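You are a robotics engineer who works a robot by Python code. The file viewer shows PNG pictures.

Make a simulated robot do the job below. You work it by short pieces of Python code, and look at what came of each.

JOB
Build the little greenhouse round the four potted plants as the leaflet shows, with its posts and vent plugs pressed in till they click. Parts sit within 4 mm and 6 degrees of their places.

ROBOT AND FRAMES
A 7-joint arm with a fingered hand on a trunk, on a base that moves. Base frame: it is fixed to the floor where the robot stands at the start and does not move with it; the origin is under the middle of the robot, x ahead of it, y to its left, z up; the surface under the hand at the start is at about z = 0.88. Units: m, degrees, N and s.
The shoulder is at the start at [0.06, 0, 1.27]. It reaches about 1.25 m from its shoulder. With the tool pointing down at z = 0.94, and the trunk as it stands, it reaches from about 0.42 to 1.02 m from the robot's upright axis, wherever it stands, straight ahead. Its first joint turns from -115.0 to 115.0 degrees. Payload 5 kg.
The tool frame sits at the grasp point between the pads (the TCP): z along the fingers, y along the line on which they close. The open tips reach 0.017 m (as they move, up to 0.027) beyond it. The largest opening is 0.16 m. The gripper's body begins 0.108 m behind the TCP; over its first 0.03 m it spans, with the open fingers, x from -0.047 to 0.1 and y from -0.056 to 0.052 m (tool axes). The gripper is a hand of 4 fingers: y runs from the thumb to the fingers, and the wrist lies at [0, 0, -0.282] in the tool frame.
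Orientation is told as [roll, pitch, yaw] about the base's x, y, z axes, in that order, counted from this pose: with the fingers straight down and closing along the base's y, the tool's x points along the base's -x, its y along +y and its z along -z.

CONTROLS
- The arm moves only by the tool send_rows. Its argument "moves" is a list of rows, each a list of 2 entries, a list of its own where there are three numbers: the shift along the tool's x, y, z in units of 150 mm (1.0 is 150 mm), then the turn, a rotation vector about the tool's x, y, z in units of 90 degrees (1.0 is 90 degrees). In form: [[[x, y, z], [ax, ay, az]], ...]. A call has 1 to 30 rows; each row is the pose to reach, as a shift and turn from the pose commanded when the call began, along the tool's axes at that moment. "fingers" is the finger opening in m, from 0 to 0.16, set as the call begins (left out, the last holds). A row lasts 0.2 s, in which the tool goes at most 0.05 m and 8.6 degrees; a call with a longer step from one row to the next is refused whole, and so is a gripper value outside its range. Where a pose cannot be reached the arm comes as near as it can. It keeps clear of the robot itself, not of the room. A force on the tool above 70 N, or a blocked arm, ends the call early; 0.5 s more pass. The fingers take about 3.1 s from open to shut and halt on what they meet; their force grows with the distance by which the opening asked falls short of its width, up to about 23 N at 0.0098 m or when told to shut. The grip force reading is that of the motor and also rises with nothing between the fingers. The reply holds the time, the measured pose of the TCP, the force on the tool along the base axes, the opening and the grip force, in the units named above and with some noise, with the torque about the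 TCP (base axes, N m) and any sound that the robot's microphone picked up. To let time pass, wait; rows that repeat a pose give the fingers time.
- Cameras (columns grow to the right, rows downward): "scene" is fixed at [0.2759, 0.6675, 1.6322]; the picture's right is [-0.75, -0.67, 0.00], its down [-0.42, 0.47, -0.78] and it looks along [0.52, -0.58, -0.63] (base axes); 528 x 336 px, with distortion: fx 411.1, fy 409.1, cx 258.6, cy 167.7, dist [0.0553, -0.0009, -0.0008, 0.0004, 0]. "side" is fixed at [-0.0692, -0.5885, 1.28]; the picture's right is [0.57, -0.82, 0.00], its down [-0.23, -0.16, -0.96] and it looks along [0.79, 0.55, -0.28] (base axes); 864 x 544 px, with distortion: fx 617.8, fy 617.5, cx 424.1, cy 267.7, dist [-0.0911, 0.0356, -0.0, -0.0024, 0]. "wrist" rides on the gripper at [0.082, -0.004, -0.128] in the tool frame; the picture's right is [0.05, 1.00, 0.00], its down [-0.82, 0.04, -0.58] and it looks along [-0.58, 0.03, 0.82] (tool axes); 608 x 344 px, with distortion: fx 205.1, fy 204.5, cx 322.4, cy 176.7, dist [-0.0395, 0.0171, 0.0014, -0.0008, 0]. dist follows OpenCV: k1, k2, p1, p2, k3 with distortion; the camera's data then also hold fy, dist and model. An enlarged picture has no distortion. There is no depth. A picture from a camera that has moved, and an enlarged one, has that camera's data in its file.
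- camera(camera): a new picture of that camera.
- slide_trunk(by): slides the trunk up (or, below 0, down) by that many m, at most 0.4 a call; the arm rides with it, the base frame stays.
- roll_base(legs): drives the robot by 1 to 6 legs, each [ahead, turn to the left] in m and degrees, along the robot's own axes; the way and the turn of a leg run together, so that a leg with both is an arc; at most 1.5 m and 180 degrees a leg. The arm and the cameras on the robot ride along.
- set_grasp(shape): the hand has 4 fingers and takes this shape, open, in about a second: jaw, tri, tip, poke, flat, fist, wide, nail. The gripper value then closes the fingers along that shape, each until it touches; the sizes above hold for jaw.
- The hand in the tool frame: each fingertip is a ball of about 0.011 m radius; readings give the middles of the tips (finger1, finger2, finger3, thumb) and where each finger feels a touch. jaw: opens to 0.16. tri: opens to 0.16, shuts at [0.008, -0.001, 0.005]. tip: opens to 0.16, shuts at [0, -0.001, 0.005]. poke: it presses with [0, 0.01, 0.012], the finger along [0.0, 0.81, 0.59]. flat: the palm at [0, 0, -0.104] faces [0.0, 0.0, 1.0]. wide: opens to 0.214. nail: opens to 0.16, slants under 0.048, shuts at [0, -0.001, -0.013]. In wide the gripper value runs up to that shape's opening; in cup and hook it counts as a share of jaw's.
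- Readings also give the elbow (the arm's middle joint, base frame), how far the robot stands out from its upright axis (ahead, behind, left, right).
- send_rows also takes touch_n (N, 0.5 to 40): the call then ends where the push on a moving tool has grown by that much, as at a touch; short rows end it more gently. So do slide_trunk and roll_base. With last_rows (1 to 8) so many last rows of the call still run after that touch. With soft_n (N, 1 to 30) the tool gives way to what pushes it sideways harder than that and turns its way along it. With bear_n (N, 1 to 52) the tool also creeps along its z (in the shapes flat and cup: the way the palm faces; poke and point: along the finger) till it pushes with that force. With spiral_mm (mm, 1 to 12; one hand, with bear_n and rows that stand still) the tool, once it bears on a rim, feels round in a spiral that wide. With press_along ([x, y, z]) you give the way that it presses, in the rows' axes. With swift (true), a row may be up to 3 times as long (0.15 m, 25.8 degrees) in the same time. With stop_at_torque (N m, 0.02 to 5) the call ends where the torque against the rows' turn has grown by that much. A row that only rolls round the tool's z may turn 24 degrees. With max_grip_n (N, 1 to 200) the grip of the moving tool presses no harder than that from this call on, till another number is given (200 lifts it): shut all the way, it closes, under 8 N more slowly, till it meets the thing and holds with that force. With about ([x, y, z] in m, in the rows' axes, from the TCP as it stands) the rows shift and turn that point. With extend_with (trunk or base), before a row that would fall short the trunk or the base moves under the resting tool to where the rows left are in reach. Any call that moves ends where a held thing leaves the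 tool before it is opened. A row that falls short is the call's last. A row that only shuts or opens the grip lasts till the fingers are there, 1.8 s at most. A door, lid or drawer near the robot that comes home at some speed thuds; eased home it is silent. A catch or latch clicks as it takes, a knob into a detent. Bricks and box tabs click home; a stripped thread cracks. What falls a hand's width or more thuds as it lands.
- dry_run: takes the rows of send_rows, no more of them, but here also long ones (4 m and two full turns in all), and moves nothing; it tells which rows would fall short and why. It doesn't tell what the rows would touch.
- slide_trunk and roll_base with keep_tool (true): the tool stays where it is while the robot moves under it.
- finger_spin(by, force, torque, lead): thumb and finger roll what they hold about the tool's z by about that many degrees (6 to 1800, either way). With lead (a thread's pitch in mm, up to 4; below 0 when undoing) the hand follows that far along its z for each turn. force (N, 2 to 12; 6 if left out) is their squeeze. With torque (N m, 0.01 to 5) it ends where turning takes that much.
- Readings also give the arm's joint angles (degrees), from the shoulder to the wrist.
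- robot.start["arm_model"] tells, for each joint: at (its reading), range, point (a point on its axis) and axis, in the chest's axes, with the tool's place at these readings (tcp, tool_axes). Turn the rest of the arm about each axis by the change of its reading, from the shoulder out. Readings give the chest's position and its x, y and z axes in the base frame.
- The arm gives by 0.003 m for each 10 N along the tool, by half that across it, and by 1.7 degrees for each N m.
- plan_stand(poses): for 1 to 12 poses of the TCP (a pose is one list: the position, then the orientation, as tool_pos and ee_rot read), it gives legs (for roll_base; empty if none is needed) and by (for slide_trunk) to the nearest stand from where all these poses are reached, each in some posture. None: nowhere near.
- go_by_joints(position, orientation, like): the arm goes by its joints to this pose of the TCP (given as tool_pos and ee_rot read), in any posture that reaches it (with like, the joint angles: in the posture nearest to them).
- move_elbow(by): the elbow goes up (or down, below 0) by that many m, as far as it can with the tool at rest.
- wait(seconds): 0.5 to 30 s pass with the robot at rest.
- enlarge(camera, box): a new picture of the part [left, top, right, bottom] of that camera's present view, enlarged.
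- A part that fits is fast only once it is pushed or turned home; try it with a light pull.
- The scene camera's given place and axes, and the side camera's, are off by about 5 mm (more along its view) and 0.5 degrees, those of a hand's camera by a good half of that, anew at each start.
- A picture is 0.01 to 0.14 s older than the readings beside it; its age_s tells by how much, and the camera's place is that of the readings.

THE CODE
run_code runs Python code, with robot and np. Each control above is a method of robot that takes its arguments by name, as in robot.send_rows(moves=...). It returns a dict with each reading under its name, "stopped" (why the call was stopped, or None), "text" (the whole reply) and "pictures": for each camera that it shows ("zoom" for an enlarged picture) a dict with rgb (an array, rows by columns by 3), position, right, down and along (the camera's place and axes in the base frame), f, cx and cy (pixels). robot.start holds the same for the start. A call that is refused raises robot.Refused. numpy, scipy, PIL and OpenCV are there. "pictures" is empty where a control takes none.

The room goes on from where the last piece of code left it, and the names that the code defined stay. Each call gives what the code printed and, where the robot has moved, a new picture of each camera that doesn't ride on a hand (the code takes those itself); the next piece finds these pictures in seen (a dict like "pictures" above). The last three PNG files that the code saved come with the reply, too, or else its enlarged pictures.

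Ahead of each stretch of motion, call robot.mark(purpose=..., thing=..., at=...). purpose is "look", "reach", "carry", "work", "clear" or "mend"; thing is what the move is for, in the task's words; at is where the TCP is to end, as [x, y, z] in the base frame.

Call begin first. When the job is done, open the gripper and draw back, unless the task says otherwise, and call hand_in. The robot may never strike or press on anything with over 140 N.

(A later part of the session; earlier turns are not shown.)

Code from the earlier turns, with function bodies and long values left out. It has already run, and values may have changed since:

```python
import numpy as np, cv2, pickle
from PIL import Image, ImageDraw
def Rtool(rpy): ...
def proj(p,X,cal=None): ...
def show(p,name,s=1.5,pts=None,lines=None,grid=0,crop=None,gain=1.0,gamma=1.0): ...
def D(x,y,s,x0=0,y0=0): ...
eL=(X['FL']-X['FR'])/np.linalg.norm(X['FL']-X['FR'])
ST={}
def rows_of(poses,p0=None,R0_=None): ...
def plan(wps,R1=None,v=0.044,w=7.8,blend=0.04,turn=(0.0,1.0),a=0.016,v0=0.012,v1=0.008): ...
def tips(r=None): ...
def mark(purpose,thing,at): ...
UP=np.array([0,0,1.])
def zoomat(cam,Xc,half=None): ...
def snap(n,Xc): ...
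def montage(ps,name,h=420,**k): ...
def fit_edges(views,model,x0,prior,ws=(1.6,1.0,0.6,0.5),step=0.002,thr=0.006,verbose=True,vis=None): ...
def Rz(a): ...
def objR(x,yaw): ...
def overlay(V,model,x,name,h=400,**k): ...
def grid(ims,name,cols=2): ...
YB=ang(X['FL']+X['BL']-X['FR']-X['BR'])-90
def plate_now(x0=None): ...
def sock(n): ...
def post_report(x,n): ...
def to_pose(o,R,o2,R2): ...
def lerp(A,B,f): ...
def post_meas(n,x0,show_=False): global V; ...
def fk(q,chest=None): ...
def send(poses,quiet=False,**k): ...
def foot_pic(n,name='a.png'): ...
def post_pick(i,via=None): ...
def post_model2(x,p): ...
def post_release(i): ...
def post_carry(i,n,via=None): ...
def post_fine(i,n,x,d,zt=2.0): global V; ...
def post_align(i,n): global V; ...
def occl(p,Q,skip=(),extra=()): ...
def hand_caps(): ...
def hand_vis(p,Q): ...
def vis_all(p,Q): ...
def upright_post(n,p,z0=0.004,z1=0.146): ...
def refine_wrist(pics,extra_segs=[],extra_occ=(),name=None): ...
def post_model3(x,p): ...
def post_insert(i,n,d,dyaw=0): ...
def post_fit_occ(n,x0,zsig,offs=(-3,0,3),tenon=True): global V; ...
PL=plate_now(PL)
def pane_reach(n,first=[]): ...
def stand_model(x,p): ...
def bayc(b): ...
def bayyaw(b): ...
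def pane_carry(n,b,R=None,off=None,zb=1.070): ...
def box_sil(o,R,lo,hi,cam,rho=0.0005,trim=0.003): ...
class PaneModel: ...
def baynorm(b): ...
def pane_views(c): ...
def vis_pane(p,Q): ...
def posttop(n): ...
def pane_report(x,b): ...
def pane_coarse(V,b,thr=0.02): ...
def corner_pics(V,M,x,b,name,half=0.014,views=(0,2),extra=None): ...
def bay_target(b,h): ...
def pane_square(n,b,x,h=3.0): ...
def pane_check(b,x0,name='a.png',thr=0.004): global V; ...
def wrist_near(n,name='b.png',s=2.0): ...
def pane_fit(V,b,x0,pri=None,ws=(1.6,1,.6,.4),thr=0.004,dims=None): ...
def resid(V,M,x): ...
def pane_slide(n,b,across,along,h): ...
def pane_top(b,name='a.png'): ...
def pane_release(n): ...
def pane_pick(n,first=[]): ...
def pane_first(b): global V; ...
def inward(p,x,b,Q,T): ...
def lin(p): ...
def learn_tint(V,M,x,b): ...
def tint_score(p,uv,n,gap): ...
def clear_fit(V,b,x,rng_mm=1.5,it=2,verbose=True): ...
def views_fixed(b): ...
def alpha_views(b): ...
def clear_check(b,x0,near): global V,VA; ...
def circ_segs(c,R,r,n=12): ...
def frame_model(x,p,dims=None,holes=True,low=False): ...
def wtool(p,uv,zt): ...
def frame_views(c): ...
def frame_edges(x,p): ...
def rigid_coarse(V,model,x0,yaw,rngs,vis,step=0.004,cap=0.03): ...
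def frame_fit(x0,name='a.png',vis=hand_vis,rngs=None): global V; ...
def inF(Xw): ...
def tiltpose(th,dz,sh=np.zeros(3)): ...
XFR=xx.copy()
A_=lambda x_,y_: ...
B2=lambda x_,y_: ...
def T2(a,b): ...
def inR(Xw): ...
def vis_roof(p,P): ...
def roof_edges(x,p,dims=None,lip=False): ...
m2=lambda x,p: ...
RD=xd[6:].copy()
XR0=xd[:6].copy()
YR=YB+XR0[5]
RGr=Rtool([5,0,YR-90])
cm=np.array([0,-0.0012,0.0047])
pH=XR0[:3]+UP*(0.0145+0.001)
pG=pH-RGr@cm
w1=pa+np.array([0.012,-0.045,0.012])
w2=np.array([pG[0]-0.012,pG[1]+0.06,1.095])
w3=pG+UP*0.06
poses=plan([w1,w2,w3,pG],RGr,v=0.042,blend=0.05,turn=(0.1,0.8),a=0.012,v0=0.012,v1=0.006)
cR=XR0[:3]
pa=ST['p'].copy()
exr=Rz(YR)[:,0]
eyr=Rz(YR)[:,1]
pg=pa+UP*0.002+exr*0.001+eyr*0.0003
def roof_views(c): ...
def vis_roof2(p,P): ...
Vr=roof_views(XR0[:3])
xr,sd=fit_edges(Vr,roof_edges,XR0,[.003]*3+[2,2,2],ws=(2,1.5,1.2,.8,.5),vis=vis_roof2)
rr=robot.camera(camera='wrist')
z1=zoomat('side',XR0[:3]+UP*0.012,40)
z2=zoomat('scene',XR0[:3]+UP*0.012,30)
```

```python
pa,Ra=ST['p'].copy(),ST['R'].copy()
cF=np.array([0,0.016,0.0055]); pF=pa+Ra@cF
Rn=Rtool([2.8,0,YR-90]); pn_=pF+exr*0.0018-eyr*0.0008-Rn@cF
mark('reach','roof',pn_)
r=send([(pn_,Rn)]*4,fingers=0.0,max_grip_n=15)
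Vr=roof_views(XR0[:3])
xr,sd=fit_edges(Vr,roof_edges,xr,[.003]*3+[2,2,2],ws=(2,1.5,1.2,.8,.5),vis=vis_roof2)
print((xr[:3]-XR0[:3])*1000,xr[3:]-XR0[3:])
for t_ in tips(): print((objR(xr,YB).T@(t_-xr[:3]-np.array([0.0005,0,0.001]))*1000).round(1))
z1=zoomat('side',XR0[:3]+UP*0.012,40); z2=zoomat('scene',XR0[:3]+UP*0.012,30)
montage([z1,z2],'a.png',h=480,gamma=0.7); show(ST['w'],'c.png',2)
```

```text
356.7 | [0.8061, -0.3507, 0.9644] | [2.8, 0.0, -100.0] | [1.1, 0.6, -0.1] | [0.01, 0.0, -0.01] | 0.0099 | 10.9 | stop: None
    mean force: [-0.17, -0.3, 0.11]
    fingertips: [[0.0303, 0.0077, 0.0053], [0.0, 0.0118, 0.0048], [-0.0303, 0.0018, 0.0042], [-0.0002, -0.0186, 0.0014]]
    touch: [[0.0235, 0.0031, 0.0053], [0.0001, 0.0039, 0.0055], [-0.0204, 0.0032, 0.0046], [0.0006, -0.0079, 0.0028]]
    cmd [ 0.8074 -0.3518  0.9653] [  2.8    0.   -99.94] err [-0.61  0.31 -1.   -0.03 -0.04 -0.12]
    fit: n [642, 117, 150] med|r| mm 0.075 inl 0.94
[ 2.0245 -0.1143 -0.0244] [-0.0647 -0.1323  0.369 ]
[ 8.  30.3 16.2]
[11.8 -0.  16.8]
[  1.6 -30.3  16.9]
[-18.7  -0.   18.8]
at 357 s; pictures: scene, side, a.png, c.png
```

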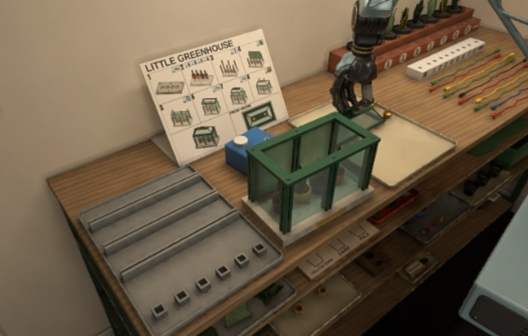

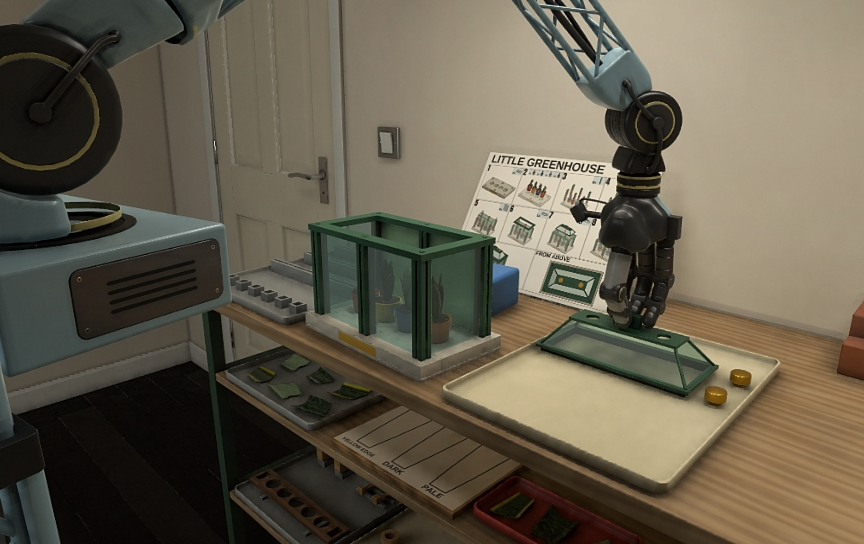

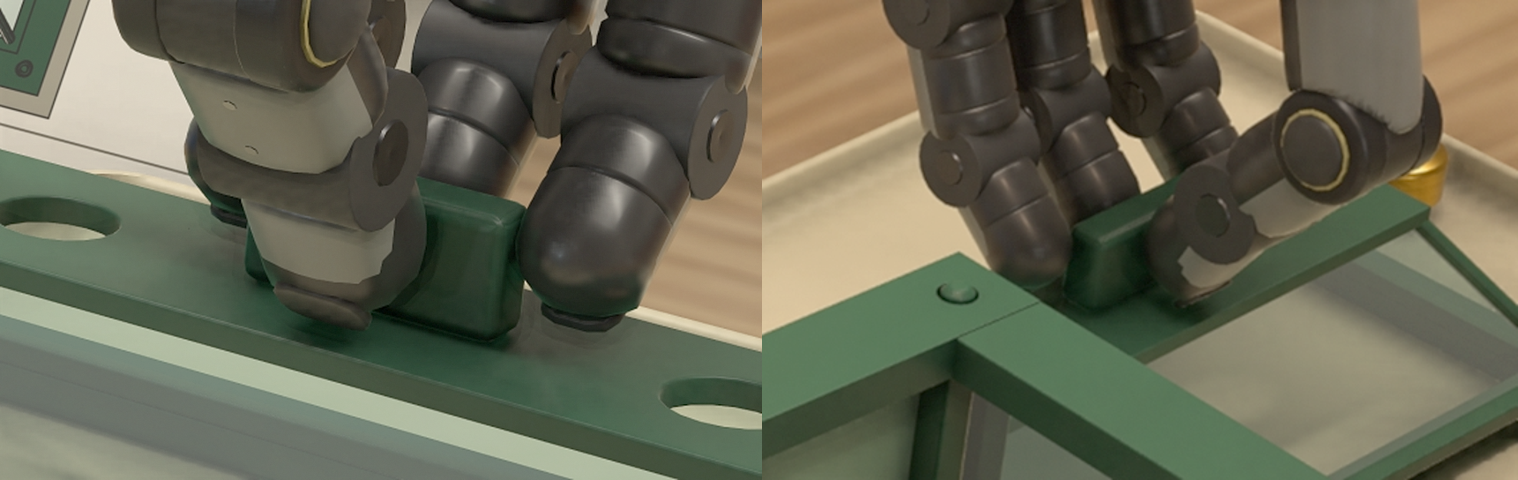

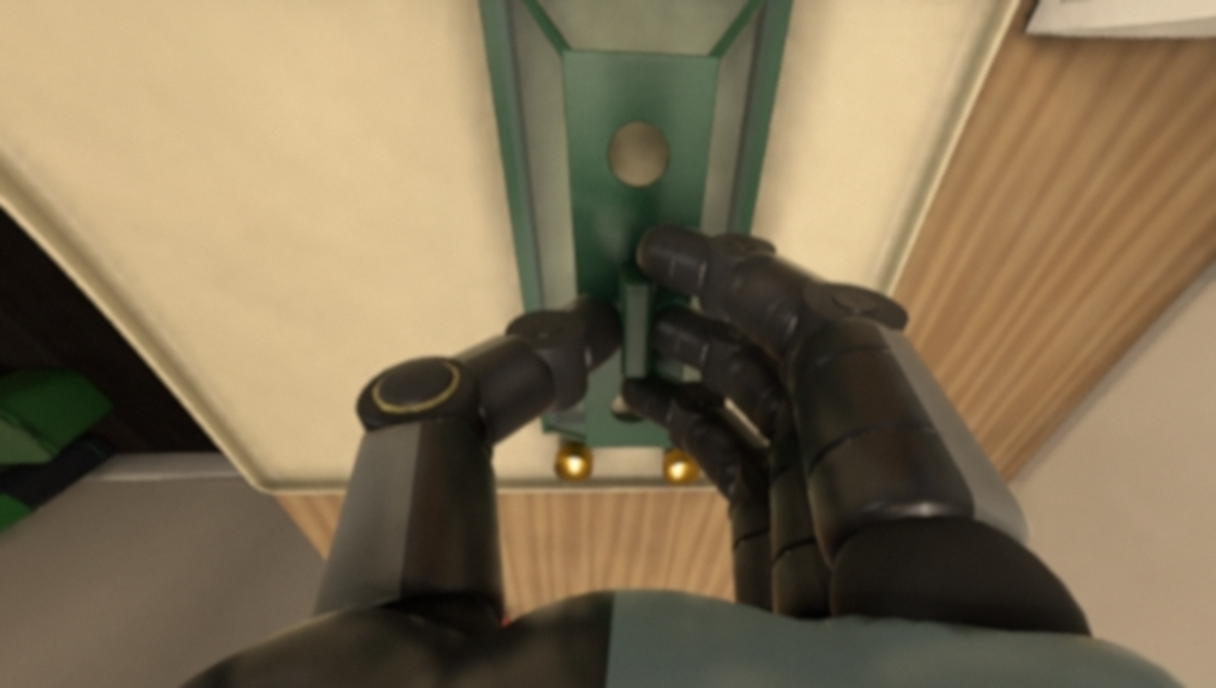

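```python
V=frame_views(XFR[:3])
XFR,sd=fit_edges(V,frame_edges,XFR,[.003]*3+[2,2,2],ws=(1.2,.8,.5),vis=hand_vis)
print('frame',XFR,((XFR[:2]-PL[:2])*1000).round(2))
XR1=xr.copy(); XR1[3:5]=0
oT=np.array([XFR[0],XFR[1],1.1315]); RTg=Rz(YB+XFR[5])
ph,Rh=to_pose(XR1[:3],objR(XR1,YB),oT,RTg)
pa=ST['p'].copy()
B_=pa-exr*0.035; B_[2]=ph[2]+0.016
C_=ph-eL*0.03; C_[2]=ph[2]+0.014
poses=[(pa+UP*0.004,ST['R'])]+plan([pa+UP*0.03,B_,C_,ph],Rh,v=0.040,blend=0.045,turn=(0.3,0.9),a=0.011,v0=0.010,v1=0.006)
for q in poses:
    oc=q[0]+q[1]@(ST['R'].T@(XR1[:3]-pa)); 
    print(q[0].round(4),'left edge to wall',round(-((oc-np.r_[PL[:2],0])@eL)-0.142-0.126,3),'bottom',round(oc[2]-0.0577,4))
d=robot.dry_run(moves=rows_of(poses)); print(d['text'][:100])
Image.new('RGB',(8,8)).save('a.png')
```

```text
fit: n [928, 961, 578, 554] med|r| mm 0.065 inl 0.91
frame [ 0.7004 -0.0002  1.0646 -0.0001  0.0344  0.1445] [-0.32 -0.28]
[ 0.8074 -0.3518  0.9693] left edge to wall 0.051 bottom 0.8886
[ 0.8069 -0.3517  0.9812] left edge to wall 0.051 bottom 0.9006
[ 0.8041 -0.3512  1.0079] left edge to wall 0.051 bottom 0.9273
[ 0.7977 -0.3501  1.0446] left edge to wall 0.051 bottom 0.964
[ 0.79   -0.3488  1.0837] left edge to wall 0.052 bottom 1.0031
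[ 0.7823 -0.3474  1.1228] left edge to wall 0.052 bottom 1.0422
[ 0.7727 -0.3358  1.1587] left edge to wall 0.043 bottom 1.0781
[ 0.7617 -0.3004  1.1702] left edge to wall 0.011 bottom 1.0895
[ 0.7522 -0.2616  1.1699] left edge to wall -0.025 bottom 1.0893
[ 0.7427 -0.2229  1.1697] left edge to wall -0.061 bottom 1.089
[ 0.7331 -0.1842  1.1694] left edge to wall -0.096 bottom 1.0888
[ 0.7236 -0.1455  1.1692] left edge to wall -0.132 bottom 1.0885
[ 0.7141 -0.1069  1.1689] left edge to wall -0.167 bottom 1.0883
[ 0.7057 -0.073   1.1687] left edge to wall -0.199 bottom 1.0881
[ 0.7005 -0.0451  1.1668] left edge to wall -0.225 bottom 1.0862
[ 0.6993 -0.0237  1.1627] left edge to wall -0.245 bottom 1.0821
[ 0.7004 -0.0092  1.1579] left edge to wall -0.26 bottom 1.0773
[ 0.7019 -0.0013  1.1544] left edge to wall -0.268 bottom 1.0738
every row is in reach
fingertips at the last pose, as now bent (base frame): [[0.717, 0.026, 1.15],
at 357 s; pictures: scene, side, a.png
```

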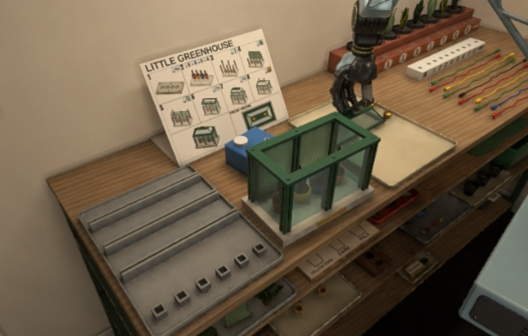

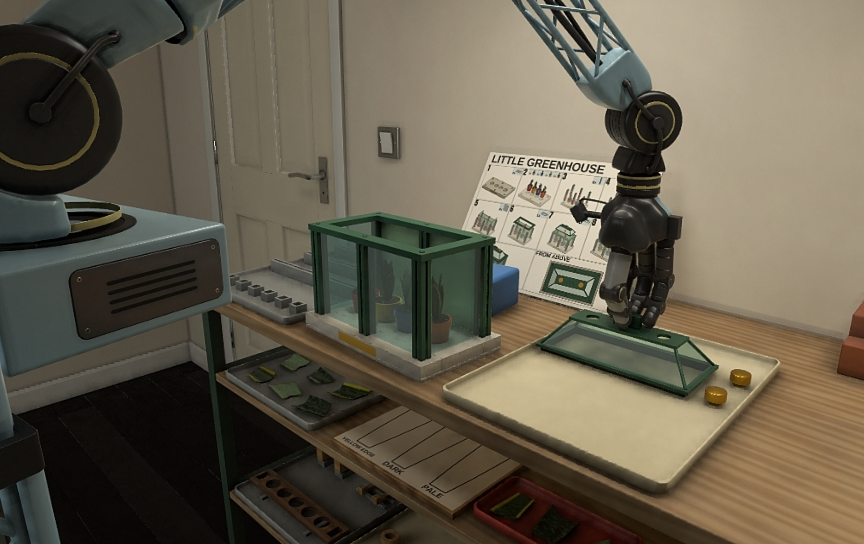

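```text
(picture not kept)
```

```python
u_=(B_-ph); u_[2]=0; u_/=np.linalg.norm(u_)
C_=ph+u_*0.03; C_[2]=ph[2]+0.014
poses=[(pa+UP*0.004,ST['R'])]+plan([pa+UP*0.03,B_,C_,ph],Rh,v=0.040,blend=0.045,turn=(0.3,0.9),a=0.011,v0=0.010,v1=0.006)
mark('carry','roof',ph)
r=send(poses)
x0=np.r_[oT,0,0,XFR[5]]
Vr=roof_views(x0[:3])
grid(overlay(Vr,roof_edges,x0,'',h=480,gamma=0.8),'a.png')
```

```text
360.9 | [0.7016, -0.001, 1.155] | [2.7, 0.0, -102.8] | [-0.8, -1.0, -1.1] | [-0.01, -0.03, -0.03] | 0.0052 | 14.5 | stop: None
    fingertips: [[0.0302, 0.0059, 0.0063], [-0.0002, 0.0116, 0.0056], [-0.0298, 0.0018, 0.0057], [-0.0002, -0.0186, 0.0029]]
    touch: [[0.0228, 0.0021, 0.005], [-0.0007, 0.0044, 0.0056], [-0.0212, 0.0008, 0.0039], [0.0012, -0.0085, 0.0037]]
    cmd [ 0.7019 -0.0013  1.1544] [   2.8     0.   -102.89] err [ 0.04  0.06  0.42 -0.02 -0.03  0.09]
at 361 s; pictures: scene, side, a.png
```

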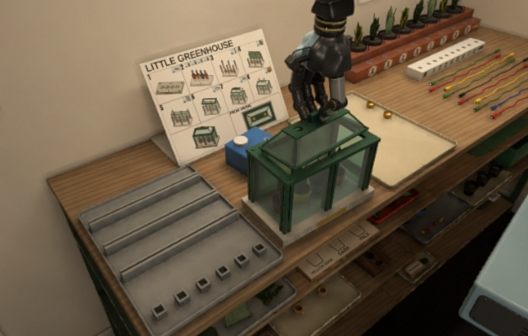

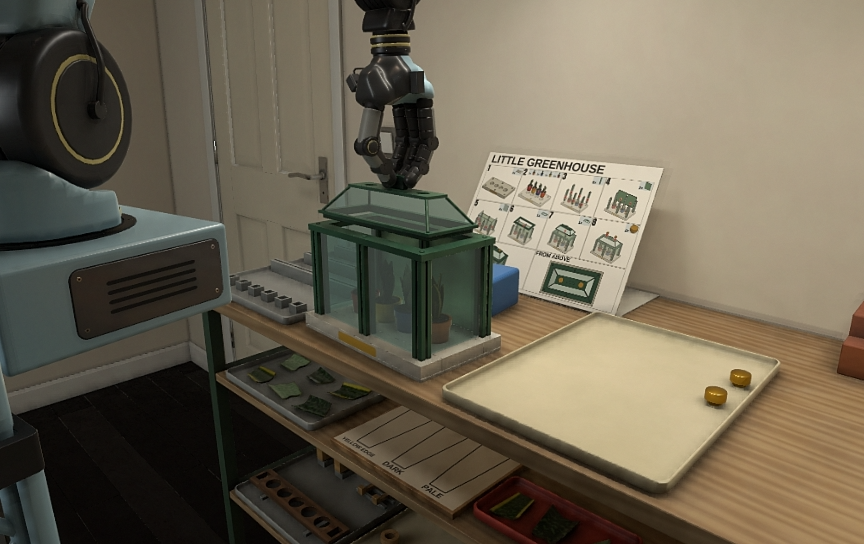

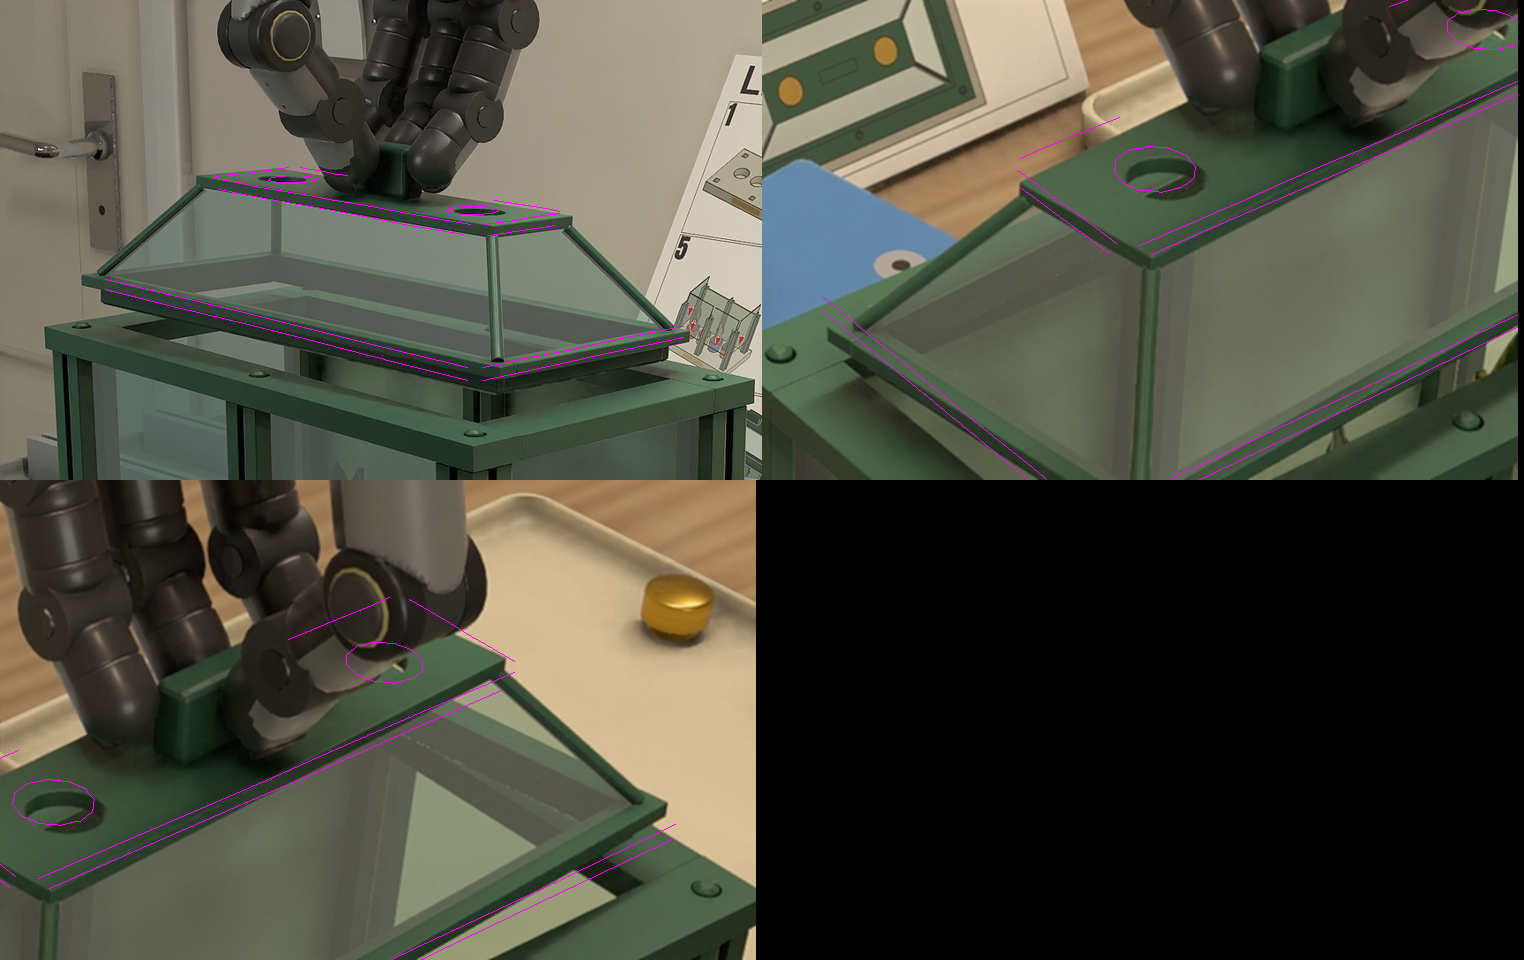

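```python
Vr=roof_views(x0[:3])
from scipy.optimize import least_squares
def disp(p,xy,ox,oy): 
    s=480/p['rgb'].shape[0]; return D(xy[0]-ox,xy[1]-oy,s)
a1,b1,a2,b2,h=RD[:5]
obs=[(0,(197,178),0,0,(-a1,b1,0)),(0,(493,227),0,0,(-a1,-b1,0)),(0,(572,216),0,0,(a1,-b1,0)),(0,(82,276),0,0,(-a2,b2,-h)),(0,(689,333),0,0,(a2,-b2,-h)),
     (1,(1020,183),762,0,(a1,b1,0)),(1,(1150,259),762,0,(-a1,b1,0)),(1,(828,329),762,0,(a2,b2,-h)),(2,(506,660),0,480,(-a1,-b1,0)),(2,(667,803),0,480,(-a2,-b2,-h))]
def res(x):
    R=objR(x,YB); return np.concatenate([proj(Vr[i],x[:3]+R@np.array(P))[0]-np.array(disp(Vr[i],xy,ox,oy)).reshape(2) for i,xy,ox,oy,P in obs])
s=least_squares(res,x0,x_scale=[.001]*3+[1]*3); print(s.x,np.abs(s.fun).max())
xr,sd=fit_edges(Vr,roof_edges,s.x,[.003]*3+[2,2,2],ws=(1.2,.8,.5),vis=hand_vis)
print(xr,(xr[:3]-oT)*1000,'yaw',xr[5]-XFR[5])
for t_ in tips(): print((objR(xr,YB).T@(t_-xr[:3]-np.array([0.0005,0,0.001]))*1000).round(1))
grid(overlay(Vr,roof_edges,xr,'',h=480,gamma=0.8),'a.png')
```

```text
[0.7004 0.0009 1.1303 1.0865 2.4372 5.0718] 1.9476575648793073
    fit: n [639, 359, 278] med|r| mm 0.092 inl 0.92
[0.7002 0.0012 1.1311 1.2438 2.2253 5.2958] [-0.1218  1.3874 -0.394 ] yaw 5.151272054445352
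[ 9.5 27.7 16.8]
[12.2 -3.1 18.4]
[ -0.4 -31.6  17.8]
[-18.   -0.2  18.4]
at 361 s; pictures: a.png
```

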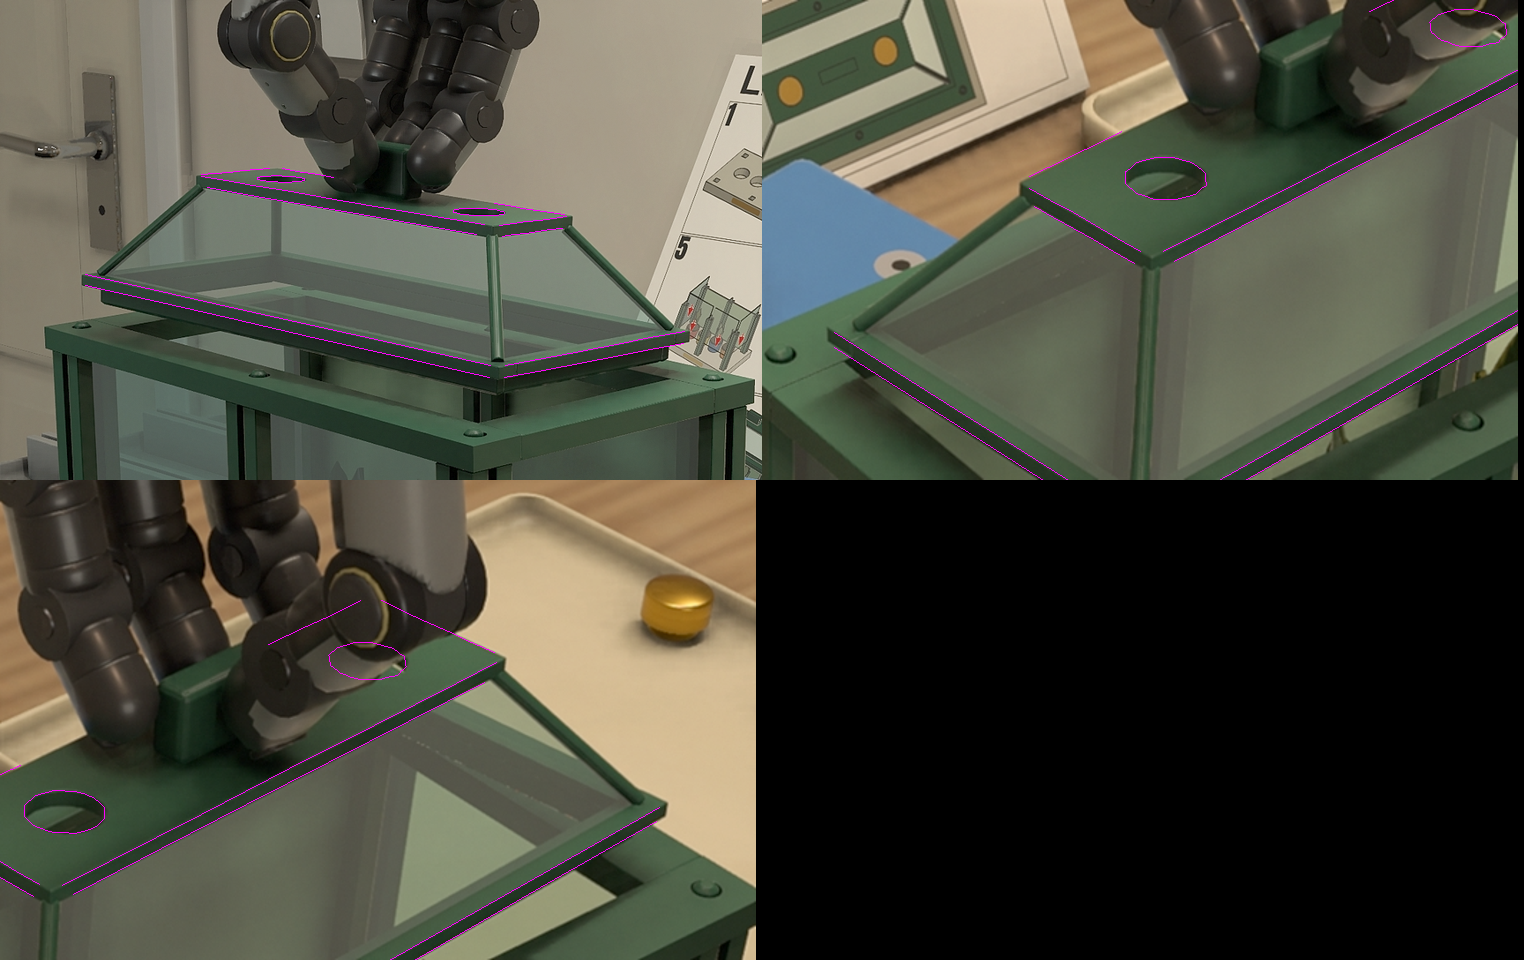

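```python
oT=np.array([XFR[0],XFR[1],1.1268])
A=(ST['p'].copy(),ST['R'].copy())
Bq=to_pose(xr[:3],objR(xr,YB),oT,RTg)
poses=[]
for f,g in zip((0.12,0.42,0.76,0.95,1),(0.02,0.15,0.45,0.8,1)):
    q=lerp(A,Bq,f); q[0][2]=A[0][2]+(Bq[0][2]-A[0][2])*g; poses.append(q)
mark('carry','roof',Bq[0])
r=send(poses)
x0=np.r_[oT,0,0,XFR[5]]
Vr=roof_views(x0[:3])
xs=rigid_coarse(Vr,roof_edges,x0,YB,[(-1,0,1),(-1,0,1),(-1,0),(0,),(0,),(-0.6,0,0.6,1.2)],hand_vis)
xr,sd=fit_edges(Vr,roof_edges,xs,[.003]*3+[2,2,2],ws=(1.5,1.2,.8,.5),vis=hand_vis)
lipc=xr[:3]+objR(xr,YB)@np.array([0,0,-0.0577])
print(xr,(xr[:3]-oT)*1000,'yaw',xr[5]-XFR[5],'lip off',(lipc[:2]-XFR[:2])*1000)
grid(overlay(Vr,roof_edges,xr,'',h=480,gamma=0.8),'a.png')
```

```text
362.1 | [0.7, -0.0019, 1.1506] | [5.2, -0.7, -108.0] | [0.0, 0.7, -0.9] | [-0.01, 0.01, -0.02] | 0.0056 | 14.7 | stop: None
    fingertips: [[0.0302, 0.0059, 0.0063], [-0.0002, 0.0116, 0.0056], [-0.0298, 0.0018, 0.0057], [-0.0002, -0.0186, 0.0029]]
    touch: [[0.0227, 0.0019, 0.0054], [-0.001, 0.0047, 0.0052], [-0.0212, 0.0021, 0.004], [0.0002, -0.0085, 0.0045]]
    cmd [ 0.7009 -0.0023  1.1502] [   5.25   -0.72 -108.06] err [-0.02  0.6   0.09  0.05  0.07  0.03]
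    fit: n [629, 357, 270] med|r| mm 0.081 inl 0.96
[ 0.7001 -0.0011  1.1271 -0.0093  0.2282  0.8521] [-0.3158 -0.8488  0.3046] yaw 0.7075197723861805 lip off [-0.5456 -0.8582]
at 362 s; pictures: scene, side, a.png
```

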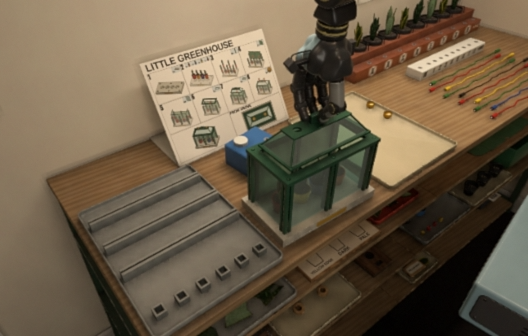

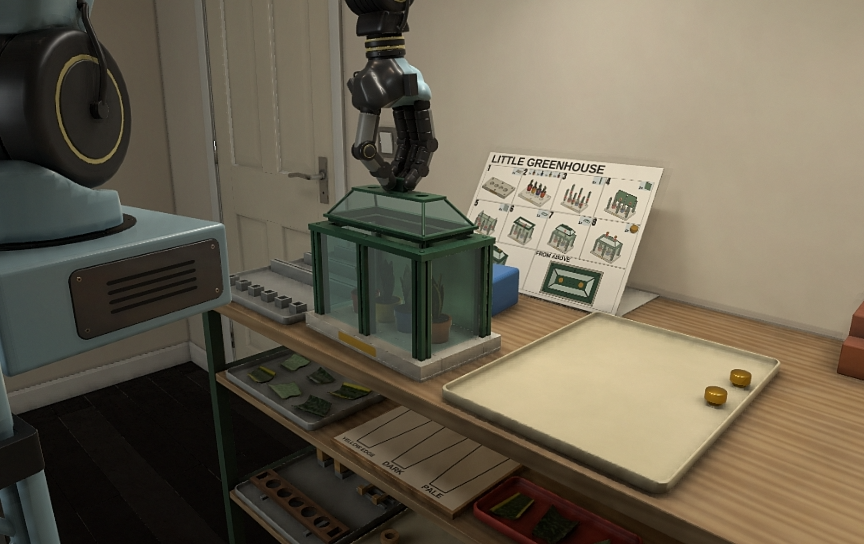

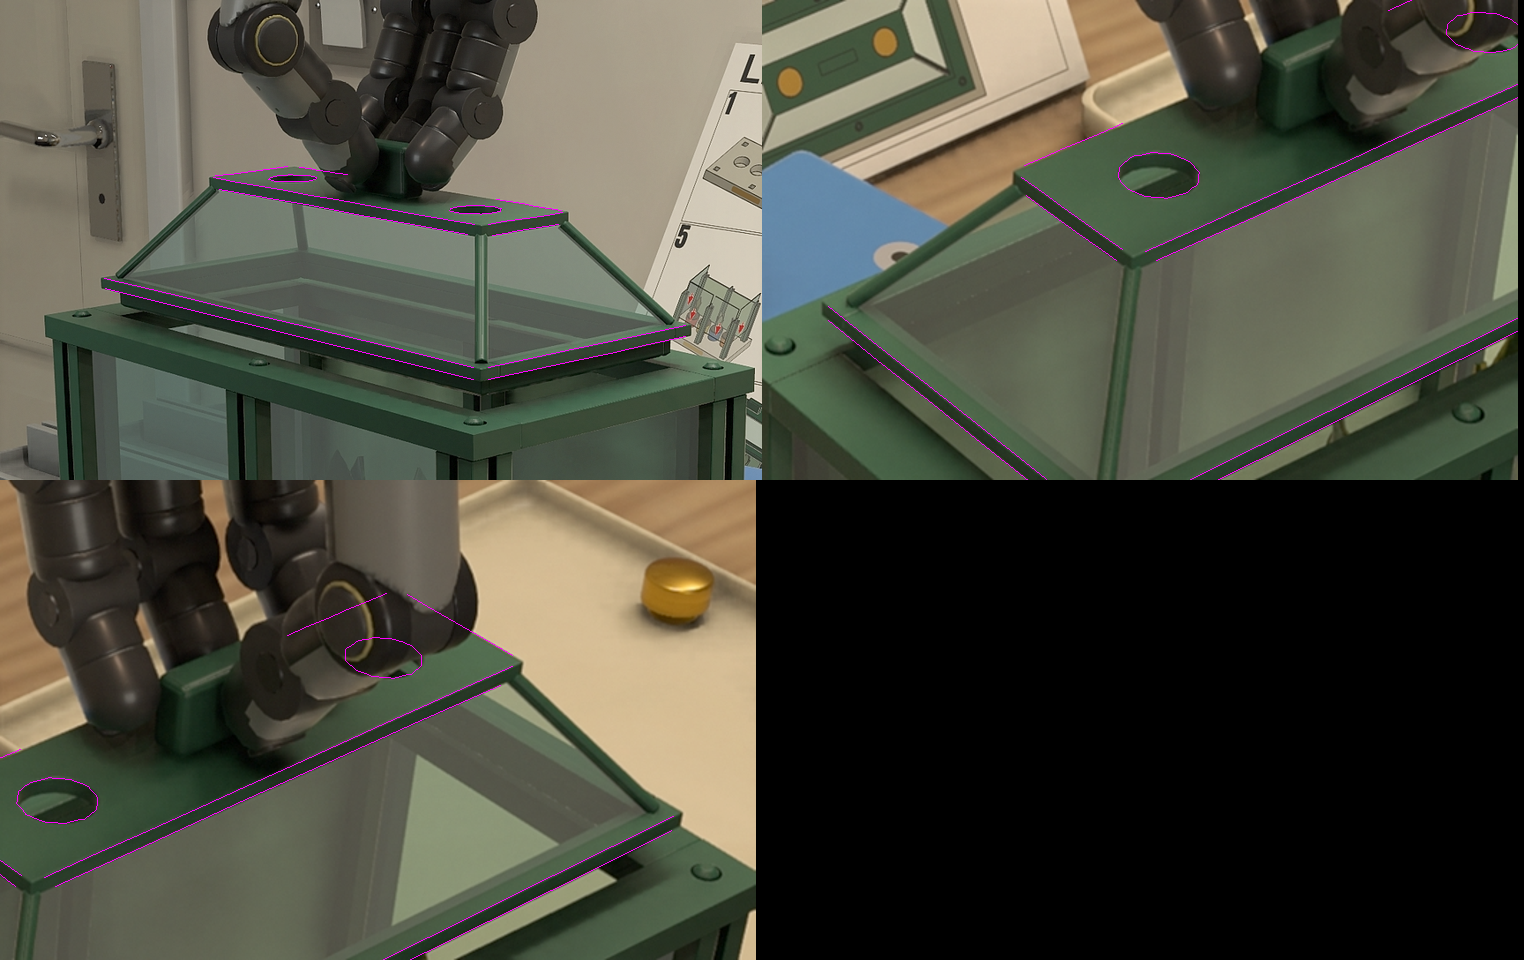

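```python
pa,Ra=ST['p'].copy(),ST['R'].copy()
dxy=np.r_[XFR[:2]-lipc[:2],0]
Rn=Rz(-1.05)@Ra
seq=[(0.0008,0.6),(0.0025,1),(0.005,1),(0.008,1),(0.011,1),(0.0133,1),(0.0152,1)]
poses=[(pa+dxy*f-UP*dz,lerp((pa,Ra),(pa,Rn),f)[1]) for dz,f in seq]
mark('carry','roof',poses[-1][0])
r=send(poses,touch_n=6)
x0=np.r_[XFR[:2],1.1142,0,0,XFR[5]]
Vr=roof_views(x0[:3])
xs=rigid_coarse(Vr,roof_edges,x0,YB,[(-1,0,1),(-1,0,1),(0,2,4,6,8),(0,),(0,),(-0.6,0,0.6)],hand_vis)
xr,sd=fit_edges(Vr,roof_edges,xs,[.003]*3+[2,2,2],ws=(1.5,1.2,.8,.5),vis=hand_vis)
print(xr,(xr[:3]-x0[:3])*1000,'yaw',xr[5]-XFR[5])
grid(overlay(Vr,roof_edges,xr,'',h=480,gamma=0.8),'a.png')
```

```text
364.3 | [0.7014, -0.0013, 1.1378] | [5.2, -0.8, -108.9] | [0.7, -1.0, 1.6] | [0.01, -0.01, -0.01] | 0.005 | 14.7 | stop: stopped in row 7: the force on the tool changed by as much as was asked; the commanded pose now lies on the row's line, as far along as the tool got
    fingertips: [[0.0297, 0.0053, 0.0058], [-0.0002, 0.0116, 0.0056], [-0.0301, 0.0028, 0.0063], [-0.0002, -0.0186, 0.0029]]
    touch: [[0.0226, 0.0018, 0.005], [-0.0013, 0.0042, 0.0045], [-0.0209, 0.0024, 0.0041], [0.0006, -0.0084, 0.0042]]
    stopped in row 7: the force on the tool changed by as much as was asked; the commanded pose now lies on the row's line, as far along as the tool got
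    cmd [ 0.7015 -0.0014  1.1376] [   5.23   -0.72 -109.13] err [ 0.49 -0.07 -0.07 -0.07  0.08  0.24]
    fit: n [623, 366, 274] med|r| mm 0.072 inl 0.94
[ 0.701  -0.0007  1.1143  0.0409 -0.0184  0.1509] [ 0.6274 -0.4524  0.1246] yaw 0.006370389337862659
at 364 s; pictures: scene, side, a.png
```

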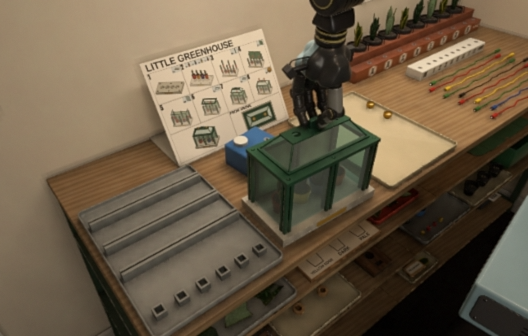

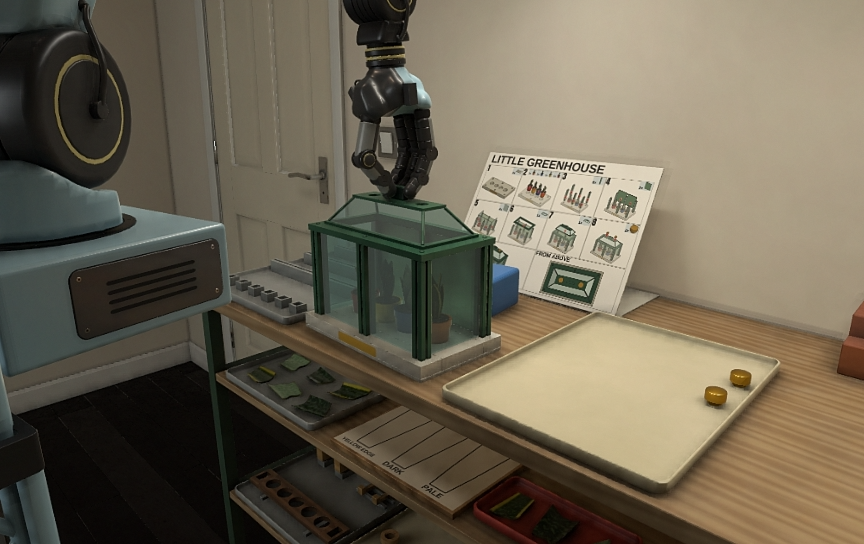

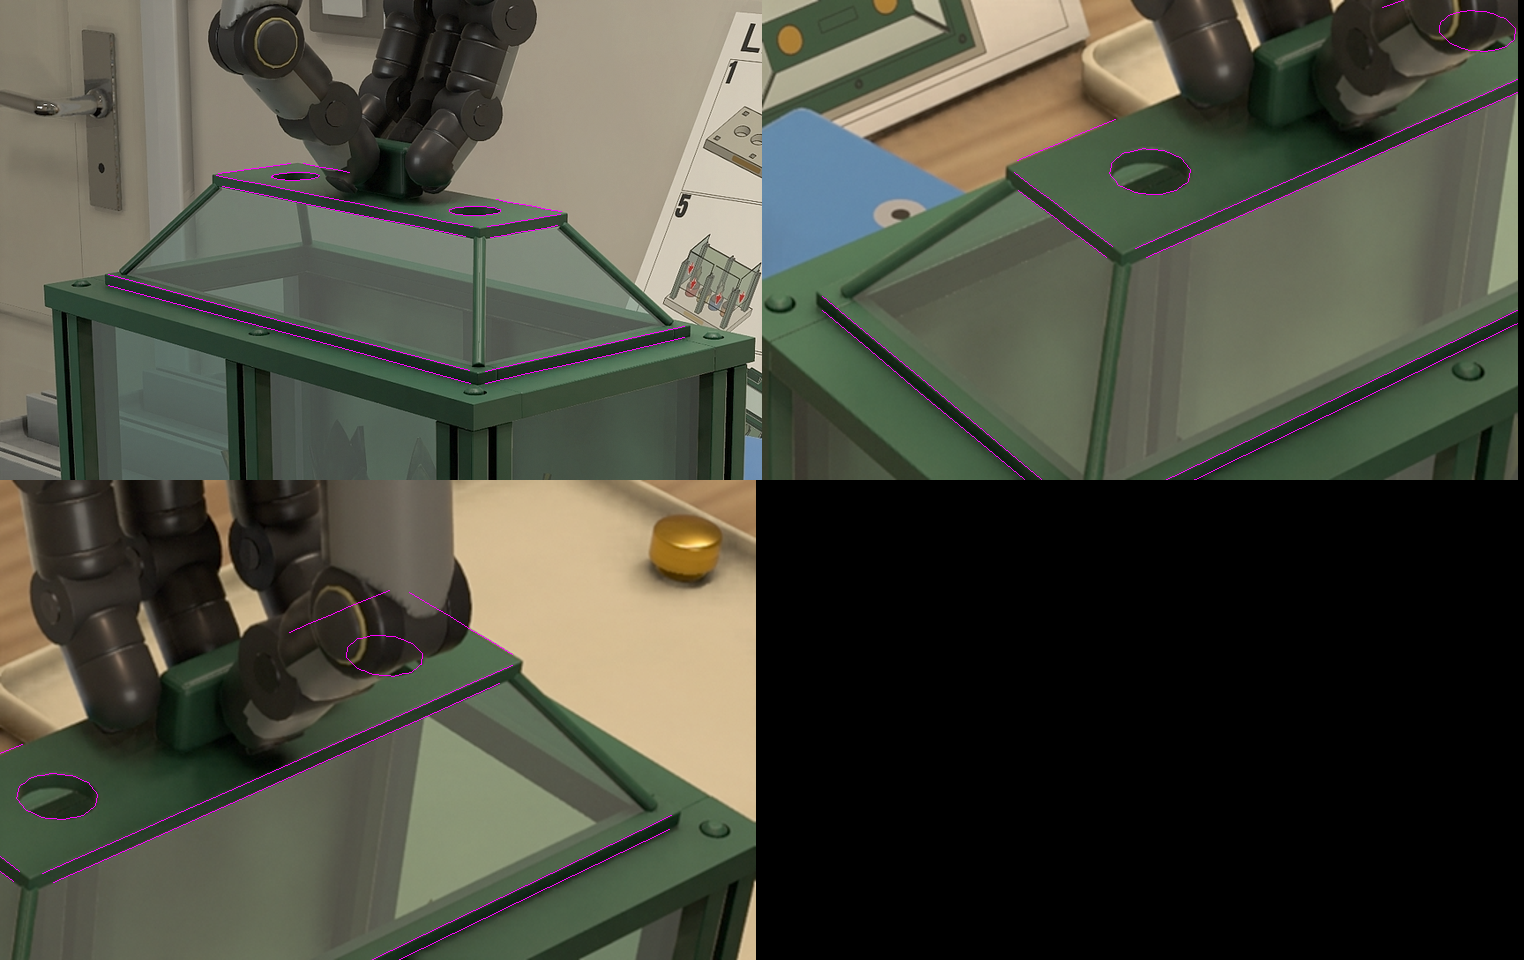

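```python
XRS=xr.copy()
PG={'A':np.array([0.743,-0.496,0.895]),'B':np.array([0.818,-0.516,0.895])}
zs_={k:(zoomat('side',v,30),zoomat('scene',v,18)) for k,v in PG.items()}
show(zs_['A'][0],'a.png',1.5,grid=50,gamma=0.8); show(zs_['A'][1],'b.png',2.4,grid=50,gamma=0.8)
zz=zoomat('scene',np.array([0.78,-0.52,0.89]),44); show(zz,'c.png',2.6,grid=50)
```

```text
at 364 s; pictures: a.png, b.png, c.png
```

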